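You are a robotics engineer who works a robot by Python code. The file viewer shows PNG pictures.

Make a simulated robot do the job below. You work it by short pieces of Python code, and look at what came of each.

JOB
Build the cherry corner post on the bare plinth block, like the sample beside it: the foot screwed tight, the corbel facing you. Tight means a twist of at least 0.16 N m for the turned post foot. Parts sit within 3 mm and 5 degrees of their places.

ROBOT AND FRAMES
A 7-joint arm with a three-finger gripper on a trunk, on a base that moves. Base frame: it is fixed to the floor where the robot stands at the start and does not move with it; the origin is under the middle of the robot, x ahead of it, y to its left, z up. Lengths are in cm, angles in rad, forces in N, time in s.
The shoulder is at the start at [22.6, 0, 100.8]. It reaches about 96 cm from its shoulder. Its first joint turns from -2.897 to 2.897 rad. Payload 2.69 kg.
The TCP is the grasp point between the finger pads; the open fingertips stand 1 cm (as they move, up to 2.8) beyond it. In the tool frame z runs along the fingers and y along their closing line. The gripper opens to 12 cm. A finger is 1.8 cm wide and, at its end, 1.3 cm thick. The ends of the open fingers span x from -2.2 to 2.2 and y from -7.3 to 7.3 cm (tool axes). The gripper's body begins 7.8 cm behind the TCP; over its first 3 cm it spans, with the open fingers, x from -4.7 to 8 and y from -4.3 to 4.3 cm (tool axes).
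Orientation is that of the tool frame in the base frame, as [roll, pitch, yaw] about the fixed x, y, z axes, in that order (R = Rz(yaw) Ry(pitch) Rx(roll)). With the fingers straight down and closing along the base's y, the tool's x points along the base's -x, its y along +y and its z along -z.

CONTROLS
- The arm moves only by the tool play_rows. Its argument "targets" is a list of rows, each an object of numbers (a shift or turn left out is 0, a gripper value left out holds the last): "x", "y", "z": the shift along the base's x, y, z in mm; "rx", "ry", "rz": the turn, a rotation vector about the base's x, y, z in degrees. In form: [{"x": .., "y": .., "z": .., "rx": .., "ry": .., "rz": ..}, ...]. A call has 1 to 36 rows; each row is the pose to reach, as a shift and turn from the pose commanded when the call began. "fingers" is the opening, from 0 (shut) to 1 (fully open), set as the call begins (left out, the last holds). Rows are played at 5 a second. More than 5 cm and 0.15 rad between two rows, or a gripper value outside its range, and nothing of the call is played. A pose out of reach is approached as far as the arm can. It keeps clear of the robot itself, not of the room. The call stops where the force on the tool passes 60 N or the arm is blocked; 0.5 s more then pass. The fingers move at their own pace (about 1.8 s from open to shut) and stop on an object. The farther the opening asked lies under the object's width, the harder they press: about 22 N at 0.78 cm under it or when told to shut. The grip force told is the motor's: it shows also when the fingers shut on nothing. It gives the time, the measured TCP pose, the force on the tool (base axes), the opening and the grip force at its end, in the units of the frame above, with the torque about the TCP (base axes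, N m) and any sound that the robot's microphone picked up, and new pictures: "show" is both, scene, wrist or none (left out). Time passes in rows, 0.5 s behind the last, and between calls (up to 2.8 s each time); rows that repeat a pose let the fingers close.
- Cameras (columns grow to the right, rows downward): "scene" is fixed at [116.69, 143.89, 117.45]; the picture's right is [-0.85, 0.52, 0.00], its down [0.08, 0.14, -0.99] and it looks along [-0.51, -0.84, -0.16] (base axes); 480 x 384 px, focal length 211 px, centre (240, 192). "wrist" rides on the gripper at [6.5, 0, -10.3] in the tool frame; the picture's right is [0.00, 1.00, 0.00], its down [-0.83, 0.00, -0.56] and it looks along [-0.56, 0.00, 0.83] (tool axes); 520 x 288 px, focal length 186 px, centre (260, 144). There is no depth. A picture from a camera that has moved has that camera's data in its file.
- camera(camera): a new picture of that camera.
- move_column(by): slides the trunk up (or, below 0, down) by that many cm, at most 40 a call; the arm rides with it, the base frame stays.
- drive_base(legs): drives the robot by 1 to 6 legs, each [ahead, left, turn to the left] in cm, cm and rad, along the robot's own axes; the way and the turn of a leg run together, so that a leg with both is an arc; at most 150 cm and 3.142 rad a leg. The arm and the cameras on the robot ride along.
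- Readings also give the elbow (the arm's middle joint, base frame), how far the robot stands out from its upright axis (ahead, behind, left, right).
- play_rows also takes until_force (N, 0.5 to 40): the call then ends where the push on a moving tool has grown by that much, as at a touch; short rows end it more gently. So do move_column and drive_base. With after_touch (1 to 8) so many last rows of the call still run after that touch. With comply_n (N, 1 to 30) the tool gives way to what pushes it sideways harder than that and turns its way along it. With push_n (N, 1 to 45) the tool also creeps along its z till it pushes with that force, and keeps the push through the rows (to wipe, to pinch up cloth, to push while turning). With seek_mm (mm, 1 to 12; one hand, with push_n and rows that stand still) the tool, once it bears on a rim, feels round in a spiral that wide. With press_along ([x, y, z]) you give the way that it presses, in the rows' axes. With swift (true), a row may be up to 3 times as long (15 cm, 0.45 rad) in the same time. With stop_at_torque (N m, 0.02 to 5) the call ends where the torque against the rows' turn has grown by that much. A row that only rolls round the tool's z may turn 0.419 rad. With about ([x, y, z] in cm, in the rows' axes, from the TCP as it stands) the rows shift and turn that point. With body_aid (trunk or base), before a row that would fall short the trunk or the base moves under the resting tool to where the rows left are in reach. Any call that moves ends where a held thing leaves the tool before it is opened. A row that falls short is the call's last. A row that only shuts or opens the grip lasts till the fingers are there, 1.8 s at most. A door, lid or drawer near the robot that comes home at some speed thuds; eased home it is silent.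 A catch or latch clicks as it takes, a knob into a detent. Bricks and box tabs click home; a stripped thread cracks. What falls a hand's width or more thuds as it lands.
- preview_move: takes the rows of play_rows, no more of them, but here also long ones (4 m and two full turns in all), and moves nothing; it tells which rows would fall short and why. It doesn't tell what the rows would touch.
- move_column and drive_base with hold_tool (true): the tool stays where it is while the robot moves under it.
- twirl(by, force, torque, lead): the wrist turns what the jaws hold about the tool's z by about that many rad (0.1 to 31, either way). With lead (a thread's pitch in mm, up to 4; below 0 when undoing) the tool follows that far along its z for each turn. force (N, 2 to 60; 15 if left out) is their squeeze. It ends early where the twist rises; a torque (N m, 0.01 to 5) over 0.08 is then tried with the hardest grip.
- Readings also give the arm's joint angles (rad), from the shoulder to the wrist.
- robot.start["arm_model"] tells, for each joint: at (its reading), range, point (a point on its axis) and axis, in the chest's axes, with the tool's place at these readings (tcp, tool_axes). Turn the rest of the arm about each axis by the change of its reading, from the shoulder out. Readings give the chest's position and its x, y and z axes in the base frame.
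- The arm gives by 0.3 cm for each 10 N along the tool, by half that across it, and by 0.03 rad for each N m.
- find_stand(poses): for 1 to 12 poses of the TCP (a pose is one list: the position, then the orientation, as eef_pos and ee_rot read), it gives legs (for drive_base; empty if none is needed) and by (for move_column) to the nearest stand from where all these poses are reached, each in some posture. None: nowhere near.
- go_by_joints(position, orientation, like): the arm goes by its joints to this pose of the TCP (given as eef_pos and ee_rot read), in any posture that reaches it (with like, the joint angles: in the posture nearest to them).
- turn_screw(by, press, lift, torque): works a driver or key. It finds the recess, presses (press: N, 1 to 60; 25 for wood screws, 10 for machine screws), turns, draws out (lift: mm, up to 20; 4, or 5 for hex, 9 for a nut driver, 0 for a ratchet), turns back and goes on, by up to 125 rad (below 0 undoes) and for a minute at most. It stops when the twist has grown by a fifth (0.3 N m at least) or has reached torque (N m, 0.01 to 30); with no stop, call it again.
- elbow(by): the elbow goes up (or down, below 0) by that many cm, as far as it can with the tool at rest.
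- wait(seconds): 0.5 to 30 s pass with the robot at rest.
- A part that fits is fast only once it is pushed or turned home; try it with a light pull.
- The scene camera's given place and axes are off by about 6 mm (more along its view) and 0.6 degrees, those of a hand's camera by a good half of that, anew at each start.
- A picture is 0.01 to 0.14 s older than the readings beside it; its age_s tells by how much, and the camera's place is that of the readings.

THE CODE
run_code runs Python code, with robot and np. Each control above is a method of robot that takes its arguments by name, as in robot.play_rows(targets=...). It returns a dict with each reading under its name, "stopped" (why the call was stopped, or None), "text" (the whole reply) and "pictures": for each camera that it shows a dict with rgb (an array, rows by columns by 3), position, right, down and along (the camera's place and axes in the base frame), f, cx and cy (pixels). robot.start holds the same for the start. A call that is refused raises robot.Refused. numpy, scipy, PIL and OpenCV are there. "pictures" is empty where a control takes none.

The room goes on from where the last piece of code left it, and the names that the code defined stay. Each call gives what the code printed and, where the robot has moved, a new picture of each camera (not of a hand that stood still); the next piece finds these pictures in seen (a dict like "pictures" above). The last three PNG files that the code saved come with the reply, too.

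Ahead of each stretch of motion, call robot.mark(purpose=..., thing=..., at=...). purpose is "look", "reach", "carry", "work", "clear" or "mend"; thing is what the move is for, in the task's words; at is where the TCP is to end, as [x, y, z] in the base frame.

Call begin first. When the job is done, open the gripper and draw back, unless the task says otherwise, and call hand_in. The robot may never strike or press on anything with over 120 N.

Request:
begin()

```text
The code runs in /workdir/runs/start0.
clock: 0.0
eef_pos: [57.35, -1.35, 102.54]
ee_rot: [3.141, 0.0, -3.141]
wrist_force: [-0.2, 0.3, 0.4]
ft_torque: [0.0, 0.01, -0.01]
finger_gap: 12.0
finger_force: 0.1
joint angles: [-1.054, 1.838, 0.995, 2.065, 1.033, 1.915, 1.957]
elbow: [42.12, 28.31, 112.33]
trunk travel left (down, up): [-58.5, 2.8]
robot x, y, heading: [0.11, -0.43, -0.002]
stands out: [62.1, 30.6, 35.0, 30.6]
chest position: [12.68, -0.01, 100.79]
chest axes: [[1.0, 0.0, 0.0], [0.0, 1.0, 0.0], [0.0, 0.0, 1.0]]
at 0 s; pictures: scene, wrist
```

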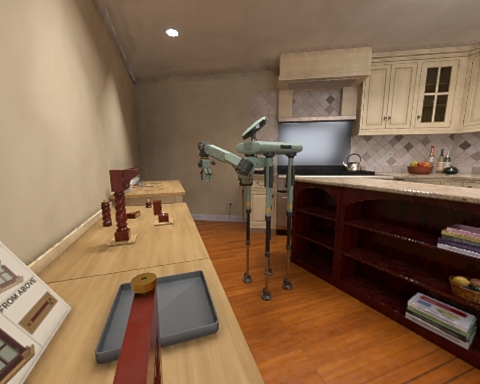

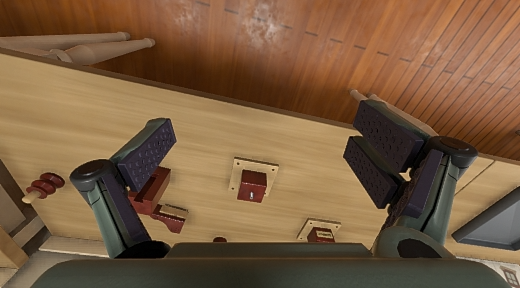

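```python
from PIL import Image
import pprint
s=robot.start
print({k:v for k,v in s.items() if k not in('pictures',)})
for n,p in s['pictures'].items():
    print(n,{k:v for k,v in p.items() if k!='rgb'})
def save(p,name,box=None,sc=3):
    im=Image.fromarray(np.asarray(p['rgb']).astype(np.uint8))
    if box: im=im.crop(box)
    im=im.resize((im.width*sc,im.height*sc),Image.BICUBIC); im.save(name)
save(s['pictures']['scene'],'a.png',(80,150,220,270),8)
save(s['pictures']['wrist'],'b.png',None,3)
```

```text
{'stopped': None, 'text': 'clock: 0.0\neef_pos: [57.35, -1.35, 102.54]\nee_rot: [3.141, 0.0, -3.141]\nwrist_force: [-0.2, 0.3, 0.4]\nft_torque: [0.0, 0.01, -0.01]\nfinger_gap: 12.0\nfinger_force: 0.1\njoint angles: [-1.054, 1.838, 0.995, 2.065, 1.033, 1.915, 1.957]\nelbow: [42.12, 28.31, 112.33]\ntrunk travel left (down, up): [-58.5, 2.8]\nrobot x, y, heading: [0.11, -0.43, -0.002]\nstands out: [62.1, 30.6, 35.0, 30.6]\nchest position: [12.68, -0.01, 100.79]\nchest axes: [[1.0, 0.0, 0.0], [0.0, 1.0, 0.0], [0.0, 0.0, 1.0]]', 'clock': 0.0, 'eef_pos': [57.35, -1.35, 102.54], 'ee_rot': [3.141, 0.0, -3.141], 'wrist_force': [-0.2, 0.3, 0.4], 'ft_torque': [0.0, 0.01, -0.01], 'finger_gap': 12.0, 'finger_force': 0.1, 'joint angles': [-1.054, 1.838, 0.995, 2.065, 1.033, 1.915, 1.957], 'elbow': [42.12, 28.31, 112.33], 'trunk travel left (down, up)': [-58.5, 2.8], 'robot x, y, heading': [0.11, -0.43, -0.002], 'stands out': [62.1, 30.6, 35.0, 30.6], 'chest position': [12.68, -0.01, 100.79], 'chest axes': [[1.0, 0.0, 0.0], [0.0, 1.0, 0.0], [0.0, 0.0, 1.0]], 'arm_model': {'at': [-1.05453, 1.83836, 0.99414, 2.06455, 1.03341, 1.9148, 1.95686], 'range': [[-2.86234, 2.86234], [-1.15192, 2.16421], [-2.56563, 2.56563], [0.03491, 2.56563], [-2.86234, 2.86234], [-2.00713, 2.00713], [-3.00197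, 3.00197]], 'point': [[10.0, 0.0, 10.0], [10.0, 0.0, 0.0], [15.14, 9.06, 2.86], [29.46, 28.29, 11.37], [36.11, 19.95, 16.96], [44.77, -1.41, 25.23], [44.77, -1.41, 18.23]], 'axis': [[0.0, 0.0, -1.0], [0.8697, -0.4936, 0.0], [0.4761, 0.8387, 0.2644], [0.5836, -0.0764, -0.8085], [0.3537, -0.8723, 0.3377], [0.9267, 0.3758, 0.0003], [0.0005, -0.0004, -1.0]], 'slides': [False, False, False, False, False, False, False], 'tcp': [44.78, -1.41, 1.69], 'tool_axes': [[-1.0, 0.0007, -0.0005], [0.0007, 1.0, -0.0004], [0.0005, -0.0004, -1.0]]}}
scene {'position': array([116.69, 143.89, 117.45]), 'right': array([-0.8544,  0.5197,  0.    ]), 'down': array([ 0.0836,  0.1375, -0.987 ]), 'along': array([-0.5129, -0.8432, -0.161 ]), 'f': 211.0, 'cx': 240.0, 'cy': 192.0, 'age_s': 0.088}
wrist {'position': array([ 50.95,  -1.44, 112.7 ]), 'right': array([-0.0041,  1.    , -0.0013]), 'down': array([0.8311, 0.004 , 0.5561]), 'along': array([ 0.5561,  0.0011, -0.8311]), 'f': 186.2, 'cx': 260.0, 'cy': 144.0, 'age_s': 0.077}
at 0 s; pictures: a.png, b.png
```

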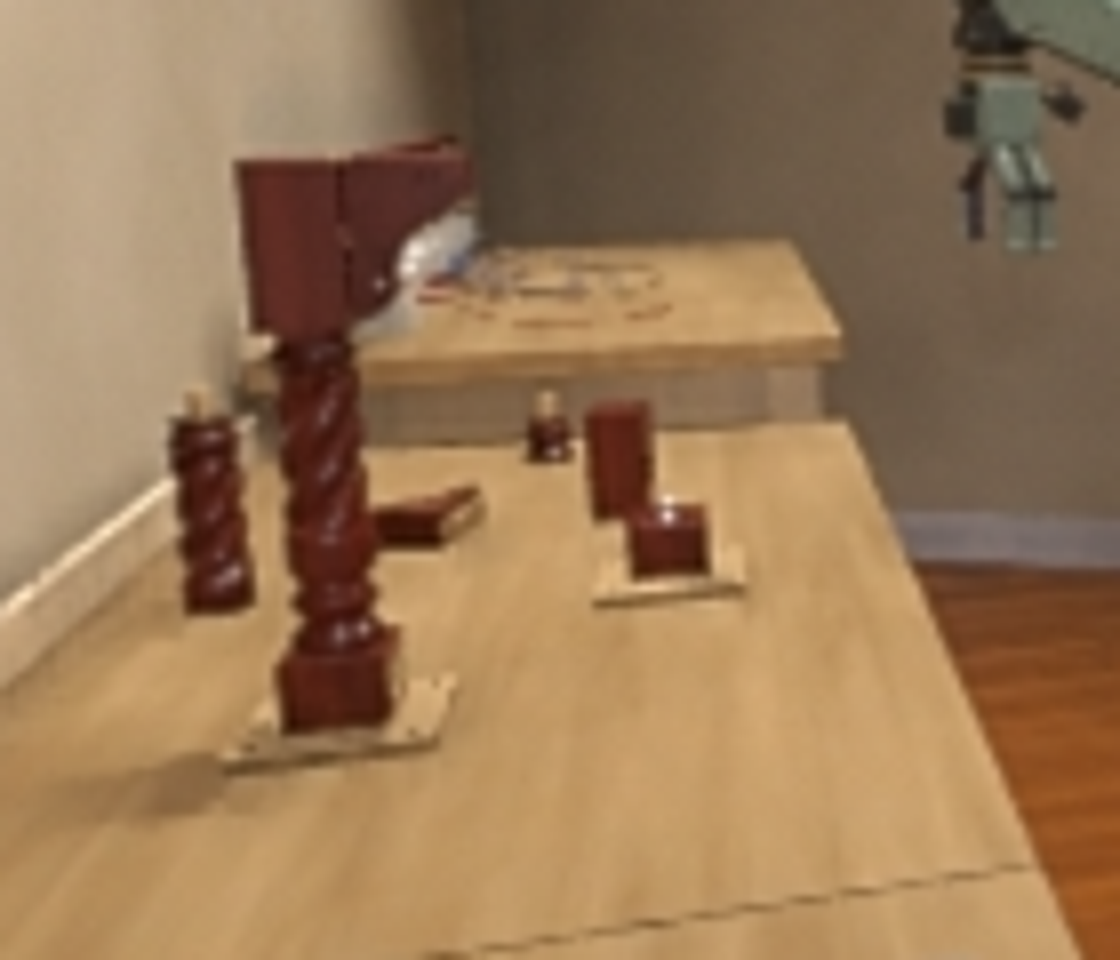

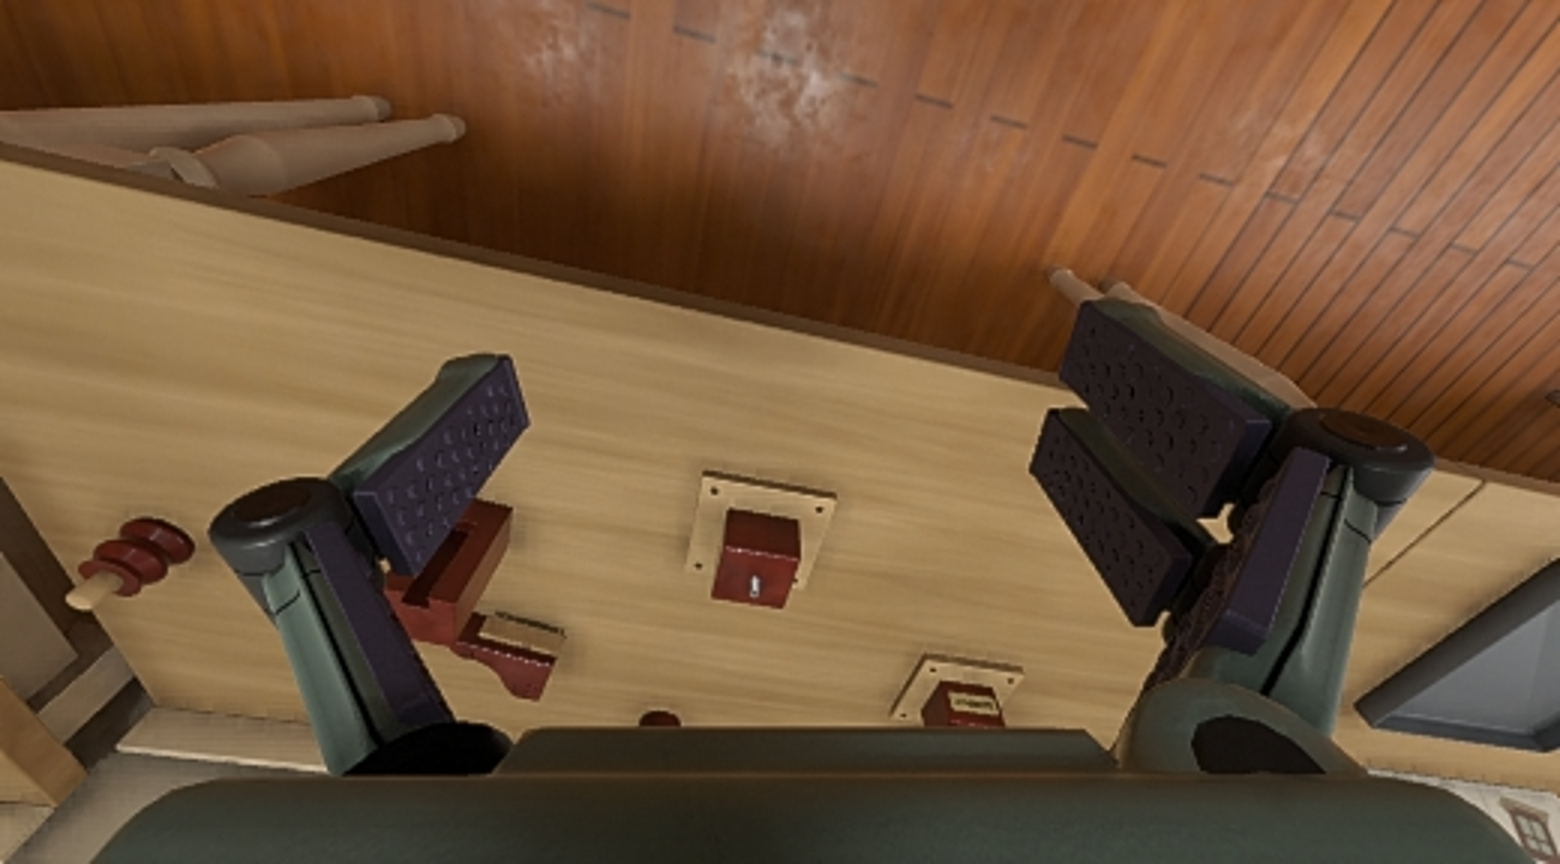

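```python
S0=s['pictures']['scene'];W0=s['pictures']['wrist']
from PIL import ImageDraw
def zoom(p,name,box,sc=8,grid=10,gamma=1.0,pts=None):
    a=np.asarray(p['rgb']).astype(float)
    a=255*(a/255)**gamma
    im=Image.fromarray(a.astype(np.uint8)).crop(box)
    im=im.resize((im.width*sc,im.height*sc),Image.BICUBIC)
    d=ImageDraw.Draw(im)
    if grid:
        for x in range((box[0]//grid+1)*grid,box[2],grid):
            X=(x-box[0])*sc; d.line([(X,0),(X,8)],fill=(0,255,255)); d.text((X+2,8),str(x),fill=(0,255,255))
            for y in range((box[1]//grid+1)*grid,box[3],grid):
                Y=(y-box[1])*sc; d.ellipse([X-1,Y-1,X+1,Y+1],fill=(0,255,255))
        for y in range((box[1]//grid+1)*grid,box[3],grid):
            Y=(y-box[1])*sc; d.line([(0,Y),(8,Y)],fill=(0,255,255)); d.text((10,Y-4),str(y),fill=(0,255,255))
    if pts is not None:
        for (x,y) in pts:
            X=(x-box[0])*sc;Y=(y-box[1])*sc; d.ellipse([X-2,Y-2,X+2,Y+2],fill=(0,255,0))
    im.save(name)
def ray(p,u,v):
    d=np.array(p['along'])+np.array(p['right'])*(u-p['cx'])/p['f']+np.array(p['down'])*(v-p['cy'])/p['f']
    return np.array(p['position'],float),d/np.linalg.norm(d)
def onz(p,u,v,z):
    o,d=ray(p,u,v); return o+d*(z-o[2])/d[2]
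def proj(p,X):
    r=np.asarray(X,float)-np.array(p['position']); 
    return np.stack([p['cx']+p['f']*(r@p['right'])/(r@p['along']),p['cy']+p['f']*(r@p['down'])/(r@p['along'])],-1)
def tri(obs):
    A=np.zeros((3,3));b=np.zeros(3);R=[]
    for p,u,v in obs:
        o,d=ray(p,u,v);M=np.eye(3)-np.outer(d,d);A+=M;b+=M@o;R.append((o,M))
    X=np.linalg.solve(A,b); return X,[round(float(np.linalg.norm(M@(X-o))),2) for o,M in R]
np.set_printoptions(precision=2,suppress=True)
zoom(S0,'a.png',(95,160,180,252),13,5,0.8)
zoom(W0,'b.png',(120,145,350,250),7,10,0.8)
zoom(S0,'c.png',(0,230,130,384),7,0)
```

```text
at 0 s; pictures: a.png, b.png, c.png
```

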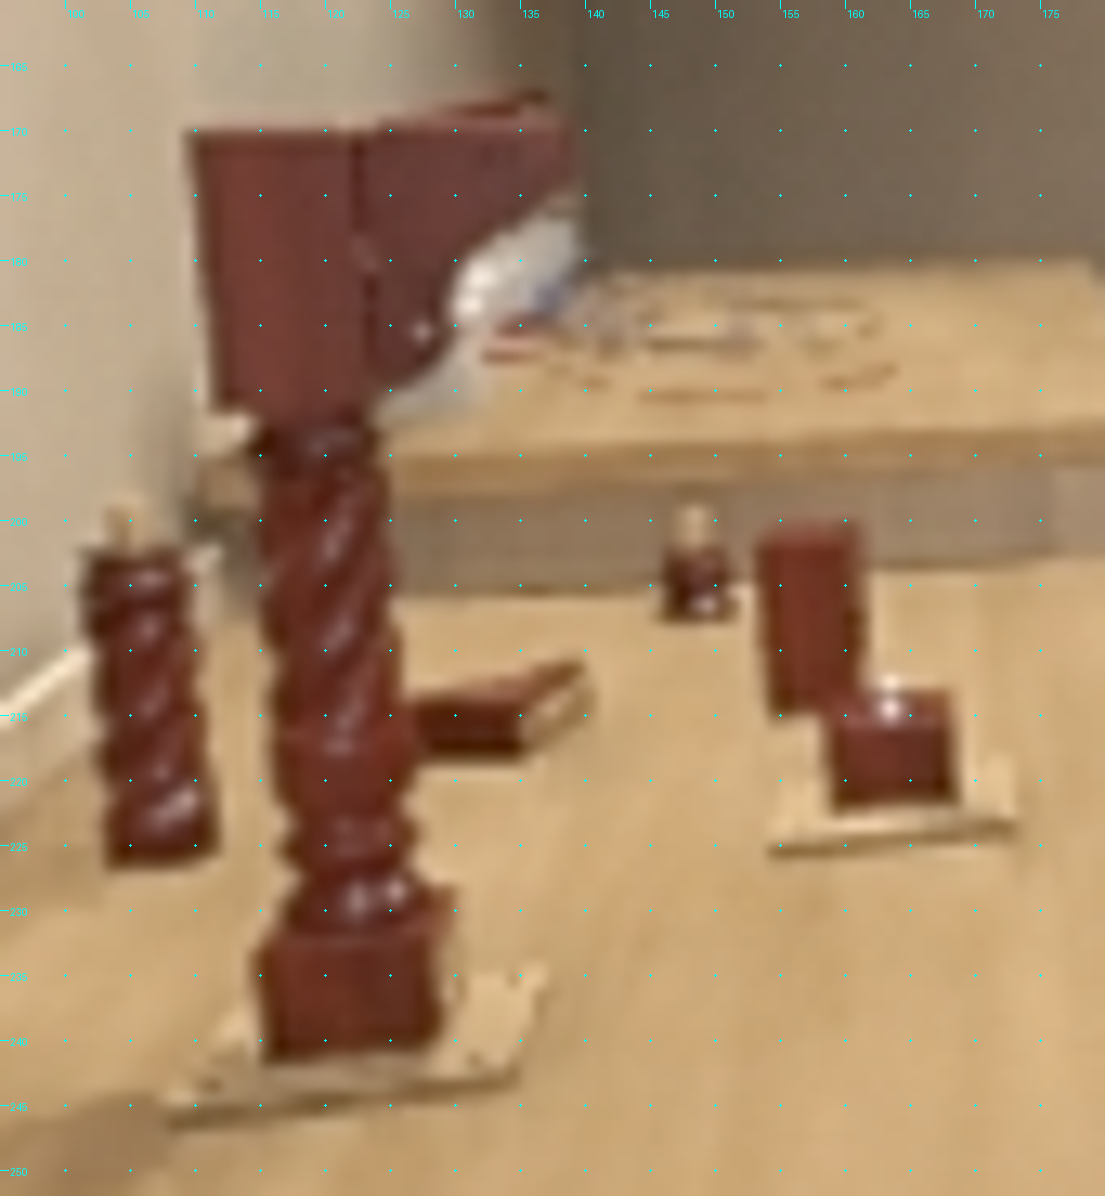

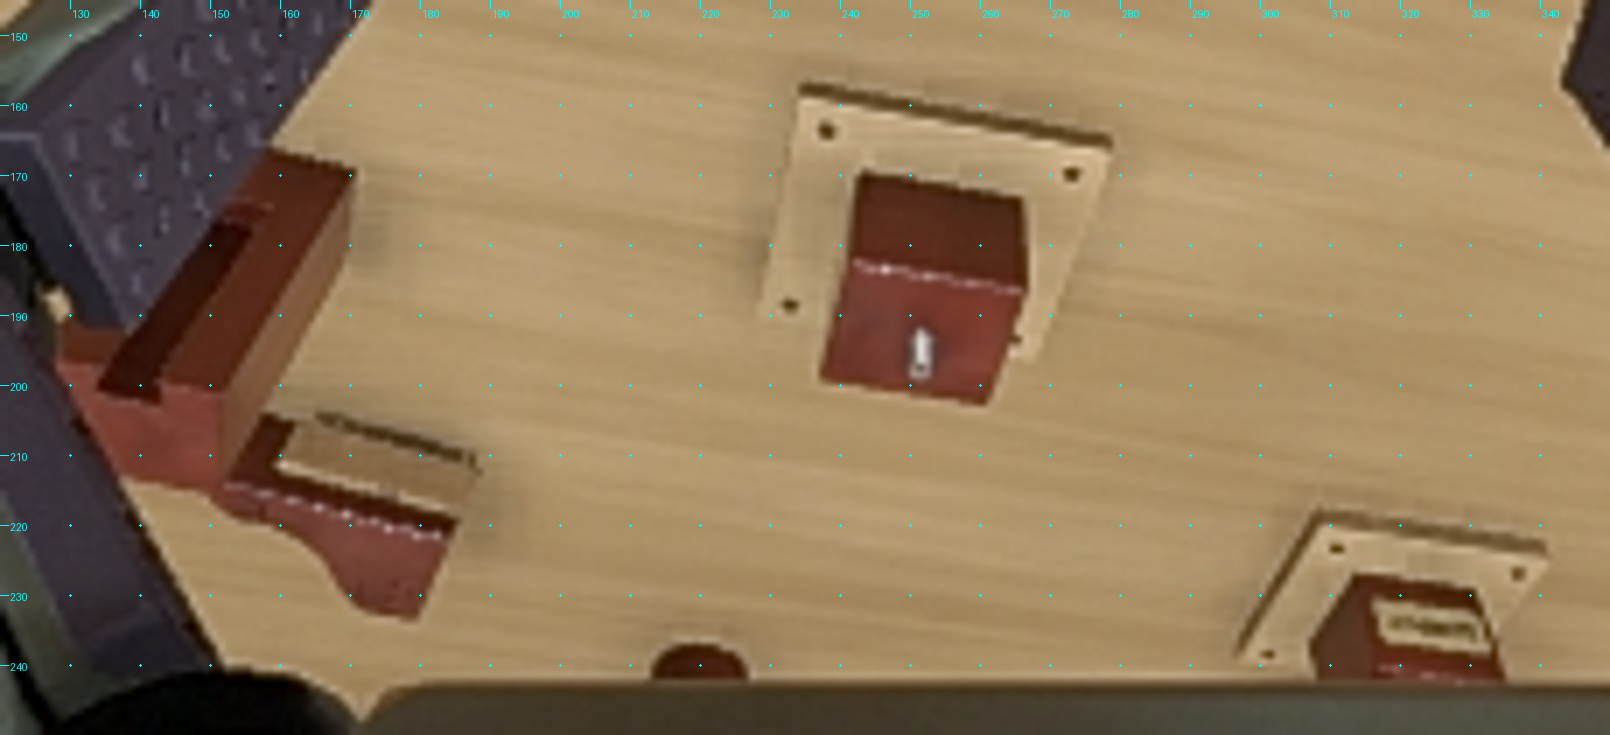

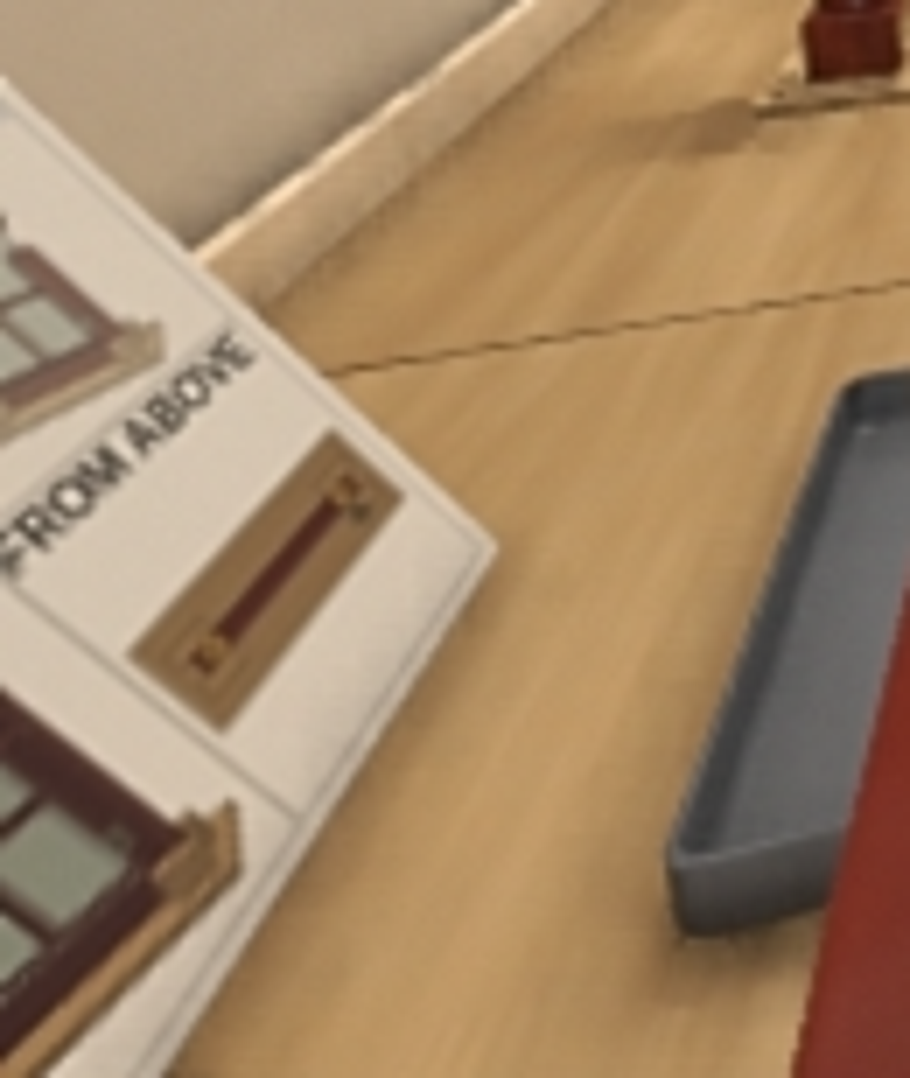

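```python
zoom(W0,'b.png',(10,160,80,215),14,5,0.8)
print('bolt top',tri([(S0,163.4,212),(W0,251.3,198.3)]))
print('plate near-left(+y,-x) top',tri([(S0,173.3,222.8),(W0,279,166.3)]))
print('plate far-left(+y,+x) top',tri([(S0,154,224.5),(W0,267.5,196.5)]))
print('block top +y,-x',tri([(S0,168.3,215.5),(W0,266.8,186.3)]))
print('block top +y,+x',tri([(S0,158.5,216),(W0,260.8,202.8)]))
print('foot peg top',tri([(S0,148.3,199),(W0,26,199.5)]))
print('head top +y,-x',tri([(S0,161.3,201.5),(W0,151.8,201)]))
print('head top +y,+x',tri([(S0,153,201.5),(W0,150.5,215)]))
print('sample plate +y,-x',tri([(S0,134.7,242.5),(W0,341.3,224.5)]))
print('corbel top',tri([(S0,135,214.7),(W0,184.5,222)]))
```

```text
bolt top (array([88.67, -3.48, 80.82]), [0.23, 0.23])
plate near-left(+y,-x) top (array([83.97,  3.78, 74.16]), [0.0, 0.0])
plate far-left(+y,+x) top (array([95.79,  1.01, 74.29]), [0.12, 0.12])
block top +y,-x (array([86.38,  0.46, 78.91]), [0.19, 0.19])
block top +y,+x (array([92.43, -1.02, 79.16]), [0.27, 0.27])
foot peg top (array([ 89.97, -62.09,  80.27]), [0.34, 0.34])
head top +y,-x (array([ 85.55, -26.12,  84.  ]), [0.49, 0.49])
head top +y,+x (array([ 91.12, -28.32,  84.03]), [0.25, 0.25])
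sample plate +y,-x (array([109.64,  27.  ,  74.33]), [0.34, 0.34])
corbel top (array([104.74, -25.33,  76.46]), [0.65, 0.65])
at 0 s; pictures: b.png
```

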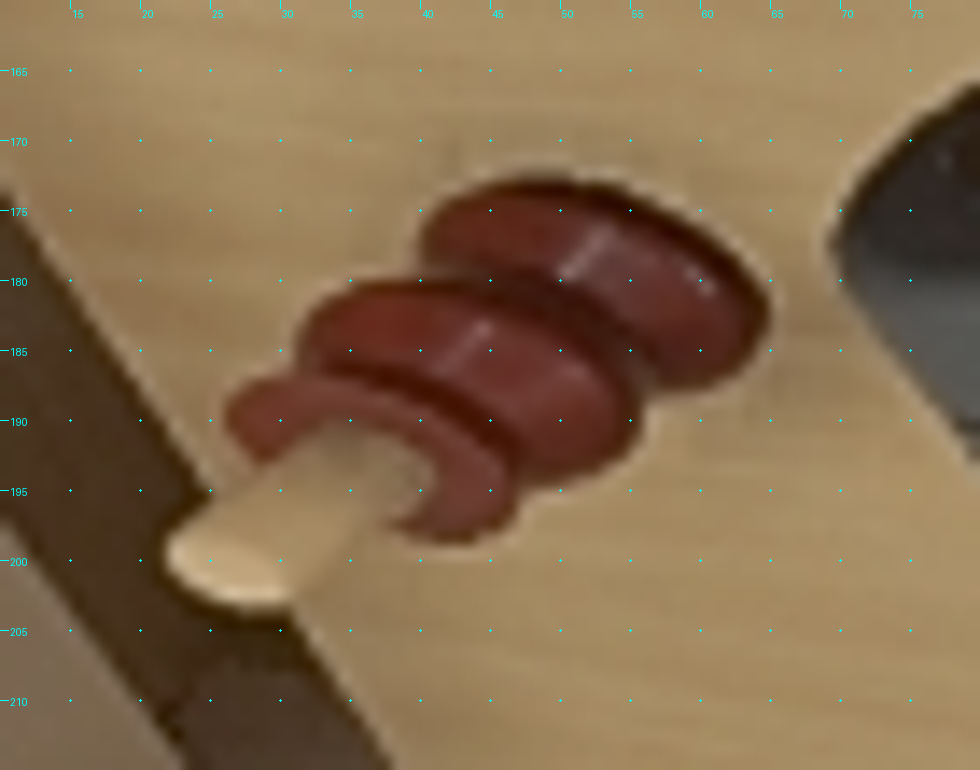

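```python
zt=73.3
for n,(u,v) in dict(e1=(0,54),e2=(200,98),e3=(350,128),e4=(519,164),foot=(52.5,180),shaft=(219.5,241),headb=(170.5,169),plate1=(234,158.7),plate2=(279,166.3),plate3=(267.5,196.5),plate4=(228,190.3),side1=(10,173),side2=(37,214),back=(52,236)).items():
    print(n,onz(W0,u,v,zt if 'plate' not in n else 74.2))
print('shaft',tri([(S0,107.3,225),(W0,219.7,241.5)]))
def heightat(p,u,v,xy):
    o,d=ray(p,u,v); t=((np.array(xy)-o[:2])@d[:2])/(d[:2]@d[:2]); return o+t*d
sh=tri([(S0,107.3,225),(W0,219.7,241.5)])[0]
for n,(u,v) in dict(pegtop=(104.5,199.3),top=(105,203),bot=(107.3,225)).items(): print(n,heightat(S0,u,v,sh[:2]))
c=(onz(S0,107.3,245,74.3)+onz(S0,137,234.3,74.3))/2;print(c)
for n,(u,v) in dict(top=(117,170),headbot=(118.5,191.5),shaftbot=(121.5,221),plinthtop=(122,230),corbtip=(139,169)).items(): print(n,heightat(S0,u,v,c[:2]))
for (u,v) in [(152,214),(184,222),(179.5,233.5),(172,232.5)]: print(onz(W0,u,v,76.3))
zoom(S0,'c.png',(185,105,325,310),5,0)
```

```text
e1 [ 56.69 -51.57  73.3 ]
e2 [ 65.28 -14.55  73.3 ]
e3 [72.57 20.25 73.3 ]
e4 [83.55 69.52 73.3 ]
foot [ 90.31 -62.14  73.3 ]
shaft [123.03 -17.05  73.3 ]
headb [ 85.86 -26.41  73.3 ]
plate1 [81.39 -8.2  74.2 ]
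plate2 [83.94  3.78 74.2 ]
plate3 [96.07  0.99 74.2 ]
plate4 [ 93.39 -10.88  74.2 ]
side1 [ 87.61 -72.57  73.3 ]
side2 [106.41 -77.32  73.3 ]
back [119.92 -80.54  73.3 ]
shaft (array([122.07, -16.68,  73.66]), [0.32, 0.32])
pegtop [121.99 -16.68  90.72]
top [121.93 -16.69  88.26]
bot [121.94 -16.69  73.36]
[114.33  19.69  74.3 ]
top [114.17  19.7  111.23]
headbot [114.4   19.69 100.21]
shaftbot [114.29  19.69  84.44]
plinthtop [114.45  19.69  79.51]
corbtip [104.11  20.74 111.51]
[101.98 -35.27  76.3 ]
[106.13 -26.13  76.3 ]
[112.82 -29.18  76.3 ]
[112.22 -31.63  76.3 ]
at 0 s; pictures: c.png
```

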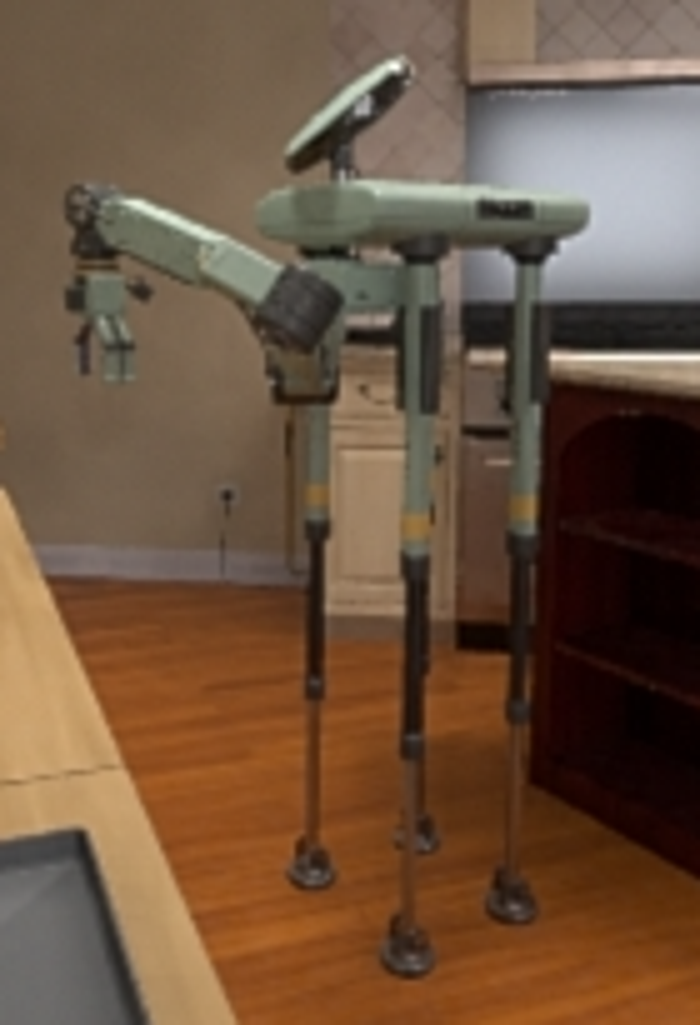

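```python
from scipy.spatial.transform import Rotation as Rot
from scipy.optimize import least_squares
for uv in [(247.3,281),(266.5,297.5),(287.5,287),(268.5,273)]: print(onz(S0,*uv,0))
AM=s['arm_model'];q0=np.array(AM['at']);QR=np.array(AM['range']);PT=np.array(AM['point']);AX=np.array(AM['axis']);AX/=np.linalg.norm(AX,axis=1)[:,None]
def fk(q,allp=False):
    R=np.eye(3);t=np.zeros(3);P=[]
    for i in range(7):
        P.append(R@PT[i]+t)
        Ri=Rot.from_rotvec(AX[i]*(q[i]-q0[i])).as_matrix()
        t=R@(PT[i]-Ri@PT[i])+t;R=R@Ri
    p=R@np.array(AM['tcp'])+t;Rt=R@np.array(AM['tool_axes']).T
    return (p,Rt,np.array(P)) if allp else (p,Rt)
print(fk(np.zeros(7),True))
def Rz(d): return Rot.from_euler('z',d,degrees=True).as_matrix()
def Ry(d): return Rot.from_euler('y',d,degrees=True).as_matrix()
def Rx(d): return Rot.from_euler('x',d,degrees=True).as_matrix()
RD=np.diag([-1.,1,-1])
def ik(p,R,stand,qs=q0,w=0.02):
    # stand: x,y,heading(deg),chest z
    Rb=Rz(stand[2]);c=np.array([stand[0],stand[1],stand[3]])+Rb@np.array([12.6,0,0])
    pl=Rb.T@(np.array(p)-c);Rl=Rb.T@R
    def f(q):
        a,b=fk(q);return np.r_[a-pl,30*Rot.from_matrix(b@Rl.T).as_rotvec(),w*(q-qs)]
    r=least_squares(f,np.clip(qs,QR[:,0]+.031,QR[:,1]-.031),bounds=(QR[:,0]+.03,QR[:,1]-.03))
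    return r.x,np.linalg.norm(r.fun[:6]),(Rb@fk(r.x,True)[2].T).T+c
TH=-12.7;EU=Rz(TH)[:,0];EV=Rz(TH)[:,1];EZ=np.array([0,0,1.])
Rc=np.stack([EU,EZ,-EV],1);print(np.linalg.det(Rc))
PL=np.array([88.7,-3.5,0])
poses=dict(foot=([90.2,-62.1,77],Rz(-40)@RD),footp=(PL+[0,0,83],Rz(TH)@RD),shaft=([122,-16.7,86],Rz(TH)@RD),shaft30=([122,-16.7,86],Rz(TH)@Ry(-30)@RD),shaftp=(PL+[0,0,101],Rz(TH)@RD),shaftp30=(PL+[0,0,101],Rz(TH)@Ry(-30)@RD),
 head=([87.5,-30,82],Rz(-20)@RD),head30=([87.5,-30,82],Rz(-20)@Ry(-30)@RD),headp=(PL+[0,0,112],Rz(TH)@RD),headp30=(PL+[0,0,112],Rz(TH)@Ry(-30)@RD),corb=([105,-31,75],Rz(-24)@RD),corbp=(PL-4.2*EU+[0,0,115],Rc),corbp2=(PL-4.2*EU+[0,0,105],Rc))
for (u,v) in [(22,-5),(28,-5),(34,-8)]:
    b=u*EU+v*EV;st=(b[0],b[1],TH,102)
    print(u,v,st)
    for n,(p,R) in poses.items():
        q,e,P=ik(p,R,st);print('  ',n,round(e,2),q,P[3])
```

```text
[ 13.51 -12.19   0.  ]
[12.9  16.63  0.  ]
[-12.83  15.01   0.  ]
[-13.01 -12.79   0.  ]
(array([ 10.01,  -0.  , -95.54]), array([[-1., -0., -0.],
       [-0.,  1., -0.],
       [ 0., -0., -1.]]), array([[ 10.  ,   0.  ,  10.  ],
       [ 10.  ,   0.  ,   0.  ],
       [ 10.  ,   0.  , -10.8 ],
       [ 13.53,  -0.01, -36.  ],
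       [ 10.  ,  -0.01, -47.51],
       [ 10.  ,  -0.01, -72.  ],
       [ 10.01,  -0.01, -79.  ]]))
1.0000000000000002
22 -5 (np.float64(20.362528945044662), np.float64(-9.714289215491709), -12.7, 102)
   foot 0.0 [0.09 1.54 1.56 0.94 1.6  1.56 2.59] [ 75.6  -29.01 100.92]
   footp 0.0 [-1.4   1.57  1.45  1.89  1.53  1.68  2.65] [ 59.38  17.26 102.35]
   shaft 7.32 [-0.45  1.67  1.58  0.54  1.57  1.52  2.97] [ 78.09  -9.97 105.6 ]
   shaft30 0.0 [-0.66  1.6   1.49  0.87  1.71  1.14  2.92] [ 76.41  -2.43 103.47]
   shaftp 0.0 [-1.31  1.74  1.13  1.71  1.33  1.98  2.66] [ 61.54  15.08 109.53]
   shaftp30 0.0 [-1.55  1.55  0.99  2.09  1.57  1.63  2.62] [ 53.79  19.64 103.03]
   head 0.0 [-0.84  1.58  1.49  1.89  1.53  1.65  2.21] [ 73.76   3.34 102.69]
   head30 0.0 [-1.05  1.53  1.54  2.3   2.06  1.4   1.99] [ 69.32   9.44 100.55]
   headp 0.0 [-1.31  2.05  1.17  1.47  1.09  1.98  2.79] [ 59.81  11.55 119.82]
   headp30 0.0 [-1.45  1.71  0.81  1.88  1.44  1.78  2.64] [ 56.63  17.77 109.25]
   corb 0.0 [-0.53  1.51  1.58  1.12  1.62  1.54  2.75] [77.74 -7.26 99.83]
   corbp 38.29 [-0.04  1.66 -1.4   2.11  0.29  1.98  2.97] [ 78.25 -17.77 105.73]
   corbp2 8.55 [-1.53  1.76  1.67  1.35  2.83 -1.79  2.97] [ 55.12  18.56 108.43]
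28 -5 (np.float64(26.2157362087198), np.float64(-11.033366441608734), -12.7, 102)
   foot 0.0 [-0.02  1.53  1.56  1.26  1.61  1.57  2.38] [ 82.79 -26.7  100.71]
   footp 0.0 [-1.55  1.55  1.43  2.08  1.52  1.7   2.62] [ 60.15  18.16 101.67]
   shaft 3.25 [-0.53  1.67  1.53  0.66  1.57  1.62  2.97] [ 83.45  -8.43 105.6 ]
   shaft30 0.0 [-0.88  1.59  1.48  1.25  1.78  1.18  2.73] [ 78.91   3.17 103.13]
   shaftp 0.0 [-1.46  1.73  1.08  1.89  1.24  1.98  2.61] [ 62.63  16.39 109.27]
   shaftp30 0.0 [-1.65  1.46  0.89  2.23  1.52  1.73  2.61] [ 56.1   19.26 100.05]
   head 0.0 [-0.93  1.58  1.48  2.1   1.52  1.65  2.09] [ 77.89   4.74 102.53]
   head30 0.0 [-1.12  1.52  1.54  2.48  2.07  1.46  1.89] [ 73.35   9.99 100.2 ]
   headp 0.0 [-1.48  2.03  1.07  1.65  1.02  1.98  2.74] [ 60.74  13.02 119.62]
   headp30 0.0 [-1.52  1.63  0.69  2.01  1.39  1.88  2.6 ] [ 59.91  17.9  106.8 ]
   corb 0.0 [-0.68  1.51  1.59  1.44  1.63  1.55  2.58] [81.98 -3.12 99.65]
   corbp 33.19 [-0.1   1.69 -1.41  2.16  0.27  1.98  2.97] [ 84.08 -16.93 106.98]
   corbp2 21.09 [-0.48  2.13 -2.54  1.73 -0.93  1.98  1.54] [ 78.62  -5.76 118.78]
34 -8 (np.float64(31.409404859336426), np.float64(-15.279047299563327), -12.7, 102)
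   foot 0.0 [-0.16  1.53  1.56  1.58  1.61  1.58  2.2 ] [ 89.14 -25.95 100.46]
   footp 0.0 [-1.75  1.52  1.42  2.19  1.52  1.72  2.7 ] [ 58.49  15.55 100.86]
   shaft 0.59 [-0.7   1.65  1.49  0.86  1.57  1.68  2.97] [ 86.91  -6.87 105.24]
   shaft30 0.0 [-1.07  1.57  1.46  1.5   1.8   1.2   2.69] [ 79.78   4.55 102.47]
   shaftp 0.0 [-1.66  1.72  1.04  1.99  1.19  1.98  2.69] [ 61.28  14.34 109.11]
   shaftp30 0.0 [-1.77  1.34  0.78  2.29  1.47  1.84  2.71] [56.9  15.29 96.23]
   head 0.0 [-1.09  1.57  1.46  2.31  1.5   1.66  2.05] [ 79.29   5.06 102.2 ]
   head30 3.7 [-1.25  1.66  1.55  2.54  1.92  1.33  1.92] [ 74.99   8.63 105.3 ]
   headp 0.0 [-1.69  2.02  1.    1.75  0.97  1.98  2.82] [ 59.62  10.81 119.48]
   headp30 0.0 [-1.63  1.55  0.58  2.06  1.33  1.98  2.66] [ 61.29  15.   104.08]
   corb 0.0 [-0.87  1.51  1.6   1.7   1.64  1.55  2.5 ] [84.23 -1.4  99.54]
   corbp 28.77 [-0.18  1.74 -1.44  2.11  0.25  1.98  2.97] [ 89.01 -18.32 108.36]
   corbp2 20.75 [-0.62  2.13 -2.54  1.81 -0.7   1.98  1.72] [ 82.21  -6.11 118.78]
at 0 s; pictures: none, as the robot has not moved
```

```python
poses['shaft']=([122,-16.7,86],Rz(10)@RD);poses['shaftup']=([122,-16.7,95],Rz(10)@RD)
qc=np.array([-1.5,1.7,1.5,1.3,0,1.7,0])
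for (u,v) in [(30,0),(33,3),(35,5),(35,0)]:
    b=u*EU+v*EV;st=(b[0],b[1],TH,103)
    print(u,v,st)
    for n,(p,R) in poses.items():
        q,e,P=ik(p,R,st,qc if 'corbp' in n else q0);print('  ',n,round(e,2),q,P[3])
def eul(R): return list(Rot.from_matrix(R).as_euler('xyz'))
print(robot.find_stand(poses=[[float(x) for x in list(p)+eul(R)] for n,(p,R) in poses.items() if '30' not in n])['text'])
```

```text
30 0 (np.float64(29.2660363183757), np.float64(-6.595386130585125), -12.7, 103)
   foot 0.0 [0.1  1.52 1.57 1.18 1.62 1.56 2.34] [ 84.24 -26.43 101.24]
   footp 0.0 [-1.54  1.54  1.45  2.22  1.52  1.69  2.46] [ 63.8   22.38 102.26]
   shaft 0.0 [-0.43  1.65  1.52  0.55  1.57  1.67  2.62] [ 87.14  -7.69 106.11]
   shaft30 0.0 [-0.88  1.59  1.5   1.41  1.84  1.19  2.57] [ 81.85   7.8  103.87]
   shaftp 0.0 [-1.43  1.69  1.04  2.03  1.2   1.98  2.43] [ 66.6   20.64 109.14]
   shaftp30 0.0 [-1.61  1.44  0.86  2.37  1.5   1.76  2.44] [ 60.35  23.37 100.56]
   head 0.0 [-0.82  1.57  1.5   2.14  1.53  1.63  1.95] [ 83.04   5.81 103.19]
   head30 0.0 [-0.96  1.52  1.58  2.51  2.12  1.53  1.71] [ 80.33   9.96 101.25]
   headp 0.0 [-1.47  1.99  0.99  1.8   0.98  1.98  2.55] [ 64.33  17.88 119.5 ]
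   headp30 0.0 [-1.48  1.62  0.64  2.15  1.35  1.91  2.43] [ 64.31  21.9  107.46]
   corb 0.0 [-0.63  1.49  1.6   1.51  1.65  1.54  2.46] [ 85.62  -0.5  100.07]
   corbp 0.0 [-1.81  1.73  1.4   1.76 -0.19  1.6  -0.14] [ 54.23  23.93 109.32]
   corbp2 0.0 [-1.82  1.62  1.56  1.81 -0.05  1.58 -0.  ] [ 53.84  24.47 104.77]
   shaftup 0.17 [-0.25  1.78  1.49  0.2   1.61  1.79  2.79] [ 86.55 -14.12 110.75]
33 3 (np.float64(32.852178563271785), np.float64(-4.328321111806067), -12.7, 103)
   foot 0.0 [0.16 1.52 1.57 1.19 1.62 1.56 2.26] [ 86.88 -26.09 101.21]
   footp 0.0 [-1.56  1.53  1.44  2.34  1.51  1.69  2.35] [ 66.73  24.87 101.99]
   shaft 0.0 [-0.57  1.65  1.5   0.91  1.55  1.67  2.4 ] [ 89.86  -0.51 105.91]
   shaft30 0.0 [-0.92  1.59  1.5   1.57  1.88  1.22  2.44] [ 84.73  11.13 103.93]
   shaftp 0.0 [-1.44  1.68  0.99  2.15  1.13  1.98  2.31] [ 69.82  23.11 108.93]
   shaftp30 0.0 [-1.59  1.42  0.79  2.48  1.44  1.82  2.33] [ 64.64  25.41 100.01]
   head 0.0 [-0.76  1.57  1.5   2.21  1.53  1.63  1.82] [ 87.63   6.1  103.31]
   head30 0.79 [-0.83  1.47  1.56  2.54  2.13  1.66  1.61] [86.33  8.27 99.53]
   headp 0.0 [-1.49  1.98  0.91  1.91  0.91  1.98  2.44] [ 67.12  20.58 119.32]
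   headp30 0.0 [-1.45  1.61  0.57  2.24  1.27  1.96  2.3 ] [ 68.6   23.87 107.5 ]
   corb 0.0 [-0.62  1.49  1.61  1.62  1.65  1.54  2.34] [89.27  1.54 99.95]
   corbp 0.0 [-1.9   1.72  1.37  1.91 -0.21  1.53 -0.14] [ 54.57  26.33 109.23]
   corbp2 0.0 [-1.91  1.62  1.55  1.96 -0.06  1.52  0.  ] [ 54.18  26.81 104.94]
   shaftup 0.0 [-0.51  1.77  1.46  0.78  1.51  1.79  2.46] [ 89.66  -2.66 110.5 ]
35 5 (np.float64(35.24294005986918), np.float64(-2.816944432620029), -12.7, 103)
   foot 0.0 [0.21 1.52 1.57 1.19 1.62 1.56 2.22] [ 88.5  -25.98 101.21]
   footp 0.0 [-1.56  1.53  1.43  2.42  1.5   1.69  2.28] [ 68.95  26.43 101.85]
   shaft 0.0 [-0.62  1.64  1.49  1.06  1.55  1.67  2.3 ] [ 91.76   2.79 105.82]
   shaft30 0.0 [-0.93  1.59  1.5   1.66  1.9   1.25  2.36] [ 86.81  13.09 103.97]
   shaftp 0.0 [-1.44  1.68  0.95  2.22  1.08  1.98  2.23] [ 72.28  24.62 108.79]
   shaftp30 0.2 [-1.78  1.64  0.84  2.54  1.3   1.56  2.31] [ 60.3   27.93 107.86]
   head 0.0 [-0.71  1.58  1.5   2.24  1.52  1.62  1.73] [ 90.75   5.96 103.43]
   head30 1.47 [-0.73  1.47  1.55  2.54  2.11  1.72  1.52] [90.34  6.45 99.32]
   headp 0.0 [-1.5   1.97  0.86  1.98  0.86  1.98  2.36] [ 69.26  22.26 119.2 ]
   headp30 0.0 [-1.44  1.63  0.52  2.29  1.21  1.98  2.21] [ 71.34  25.17 108.03]
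   corb 0.0 [-0.61  1.49  1.61  1.68  1.66  1.54  2.27] [91.78  2.64 99.86]
   corbp 0.0 [-1.96  1.72  1.34  2.01 -0.22  1.49 -0.14] [ 54.87  27.79 109.09]
   corbp2 0.0 [-1.97  1.63  1.55  2.06 -0.06  1.48  0.01] [ 54.47  28.22 105.04]
   shaftup 0.0 [-0.57  1.77  1.44  0.96  1.49  1.79  2.34] [ 91.57   1.07 110.41]
35 0 (np.float64(34.14370903810499), np.float64(-7.694617152349313), -12.7, 103)
   foot 0.0 [0.06 1.52 1.57 1.38 1.62 1.56 2.18] [ 89.78 -25.94 101.06]
   footp 0.0 [-1.67  1.52  1.44  2.36  1.51  1.7   2.45] [ 64.14  22.59 101.62]
   shaft 0.0 [-0.67  1.64  1.5   1.02  1.55  1.67  2.39] [ 90.03  -0.2  105.82]
   shaft30 0.0 [-1.01  1.58  1.49  1.63  1.87  1.23  2.47] [ 84.06  10.39 103.56]
   shaftp 0.0 [-1.55  1.68  0.98  2.16  1.12  1.98  2.41] [ 67.41  21.21 108.9 ]
   shaftp30 0.0 [-1.66  1.35  0.74  2.47  1.42  1.87  2.43] [63.11 22.43 97.63]
   head 0.0 [-0.86  1.57  1.49  2.3   1.52  1.63  1.83] [ 87.12   6.09 103.2 ]
   head30 3.26 [-0.9   1.45  1.53  2.54  2.07  1.66  1.68] [86.22  7.08 98.91]
   headp 0.0 [-1.6   1.98  0.9   1.93  0.9   1.98  2.53] [ 64.95  18.42 119.3 ]
   headp30 0.0 [-1.54  1.57  0.54  2.23  1.25  1.98  2.39] [ 66.95  21.73 106.12]
   corb 0.0 [-0.73  1.49  1.61  1.72  1.66  1.54  2.34] [89.31  1.56 99.92]
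   corbp 0.0 [-1.95  1.72  1.37  1.86 -0.21  1.62 -0.15] [ 54.2   22.95 109.  ]
   corbp2 0.0 [-1.96  1.62  1.55  1.92 -0.05  1.61  0.  ] [ 53.73  23.37 104.88]
   shaftup 0.0 [-0.63  1.77  1.44  0.91  1.49  1.79  2.44] [ 89.96  -2.03 110.4 ]
legs: [[37.5, -15.0, 0.0]]
by: 0.0
at 0 s; pictures: scene, wrist
```

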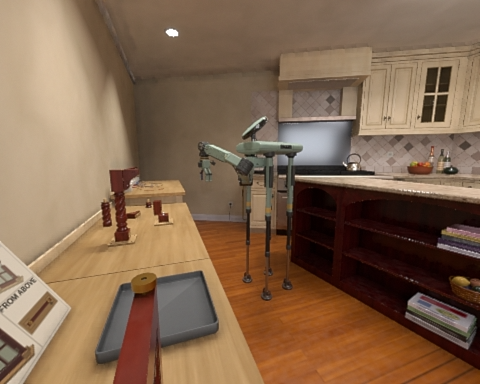

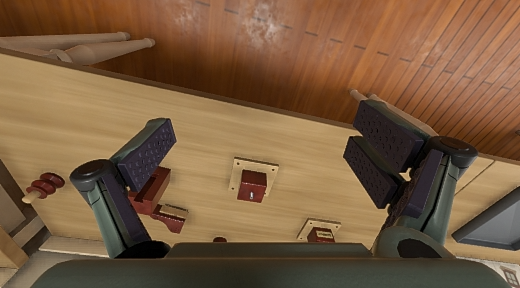

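```python
LOG=[]   # (reading, wrist picture, scene picture)
def show(r):
    print({k:r.get(k) for k in ('stopped','clock','eef_pos','ee_rot','wrist_force','ft_torque','finger_gap','finger_force','joint angles','elbow','chest position')})
LOG.append((s,W0,S0))
robot.mark(purpose='reach',thing='turned post foot',at=[90.2,-62.1,77])
r=robot.drive_base(legs=[[34.1,-9.8,-0.222]]);print(r['text'])
def snap():
    a=robot.camera(camera='wrist');b=robot.camera(camera='scene')
    LOG.append((a if 'eef_pos' in a else r,a['pictures']['wrist'],b['pictures']['scene']));print('LOG',len(LOG)-1);return LOG[-1][1]
W1=snap();zoom(W1,'a.png',(0,0,520,288),3,20,0.8)
print(LOG[-1][0]['text'])
```

```text
clock: 2.5
eef_pos: [88.29, -27.19, 102.55]
ee_rot: [3.14, 0.001, 2.921]
wrist_force: [0.3, -0.5, 0.2]
ft_torque: [0.03, 0.02, -0.02]
finger_gap: 12.0
finger_force: 0.2
joint angles: [-1.054, 1.838, 0.995, 2.065, 1.033, 1.915, 1.957]
elbow: [80.01, 5.15, 112.52]
trunk travel left (down, up): [-58.5, 2.8]
robot x, y, heading: [32.68, -13.06, -0.223]
stands out: [62.1, 30.6, 35.0, 30.6]
chest position: [44.85, -16.04, 100.75]
chest axes: [[0.9759, -0.2182, -0.0002], [0.2182, 0.9759, 0.0001], [0.0002, -0.0002, 1.0]]
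LOG 1
clock: 2.5
eef_pos: [88.29, -27.19, 102.55]
ee_rot: [3.14, 0.001, 2.921]
wrist_force: [0.3, -0.5, 0.2]
ft_torque: [0.03, 0.02, -0.02]
finger_gap: 12.0
finger_force: 0.2
joint angles: [-1.054, 1.838, 0.995, 2.065, 1.033, 1.915, 1.957]
elbow: [80.01, 5.15, 112.52]
trunk travel left (down, up): [-58.5, 2.8]
robot x, y, heading: [32.68, -13.06, -0.223]
stands out: [62.1, 30.6, 35.0, 30.6]
chest position: [44.85, -16.04, 100.75]
chest axes: [[0.9759, -0.2182, -0.0002], [0.2182, 0.9759, 0.0001], [0.0002, -0.0002, 1.0]]
at 3 s; pictures: scene, wrist, a.png
```

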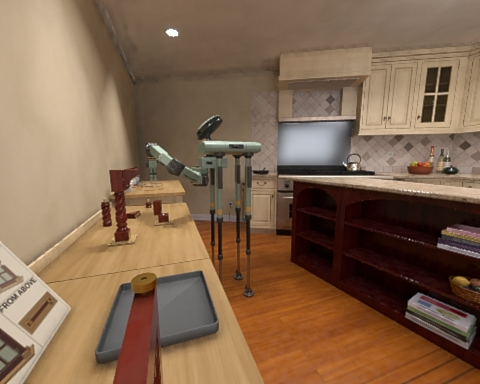

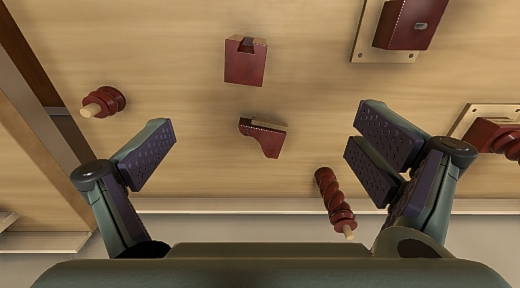

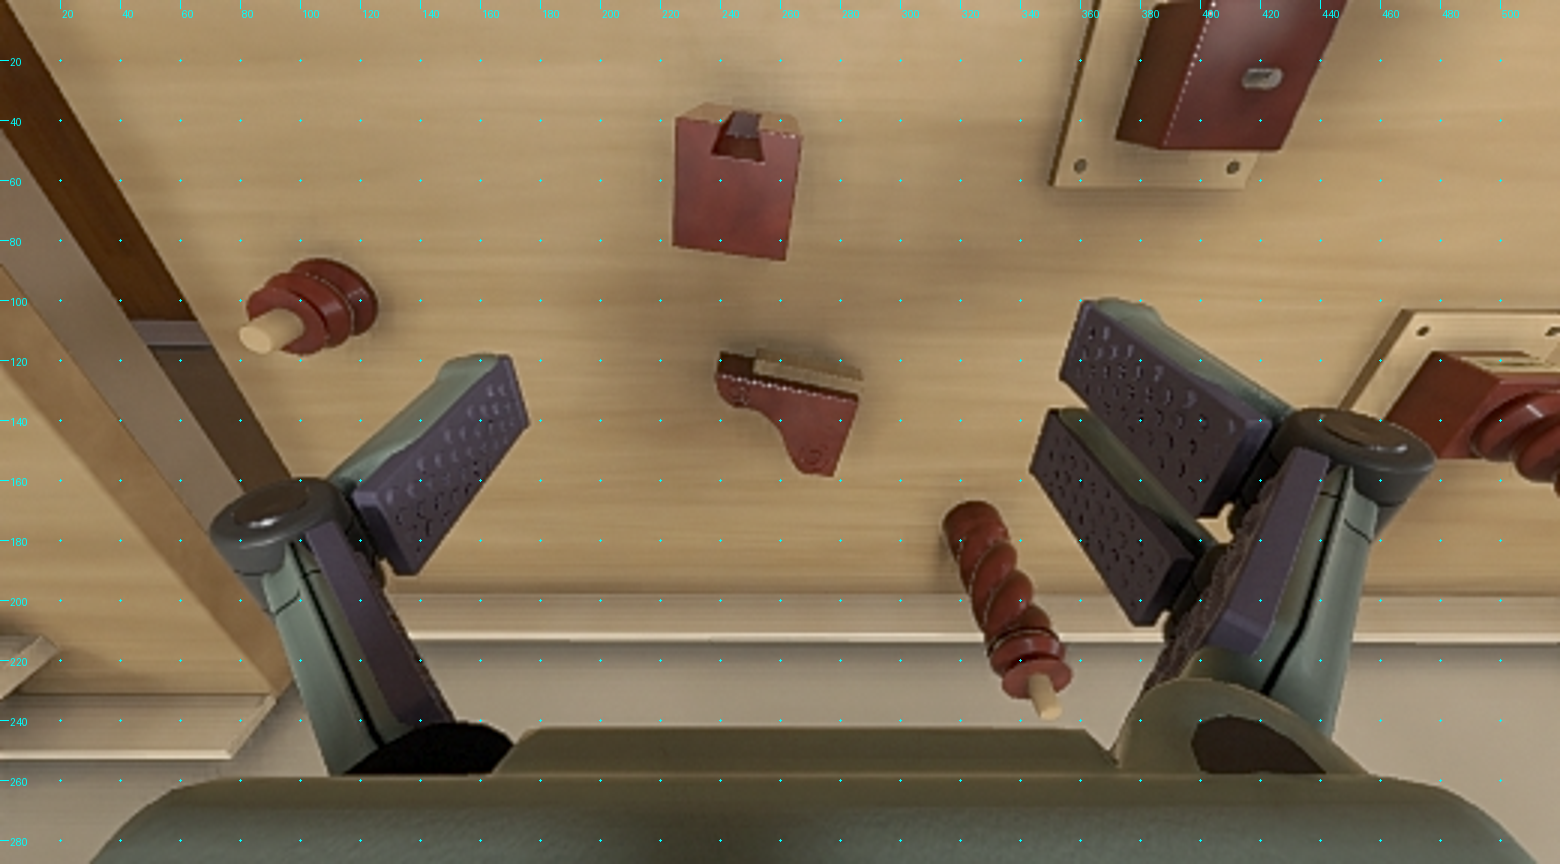

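```python
zoom(W1,'a.png',(215,25,295,165),10,5,0.7)
zoom(W1,'b.png',(340,0,460,70),12,5,0.7)
zoom(W1,'c.png',(70,78,135,125),16,5,0.7)
```

```text
at 3 s; pictures: a.png, b.png, c.png
```

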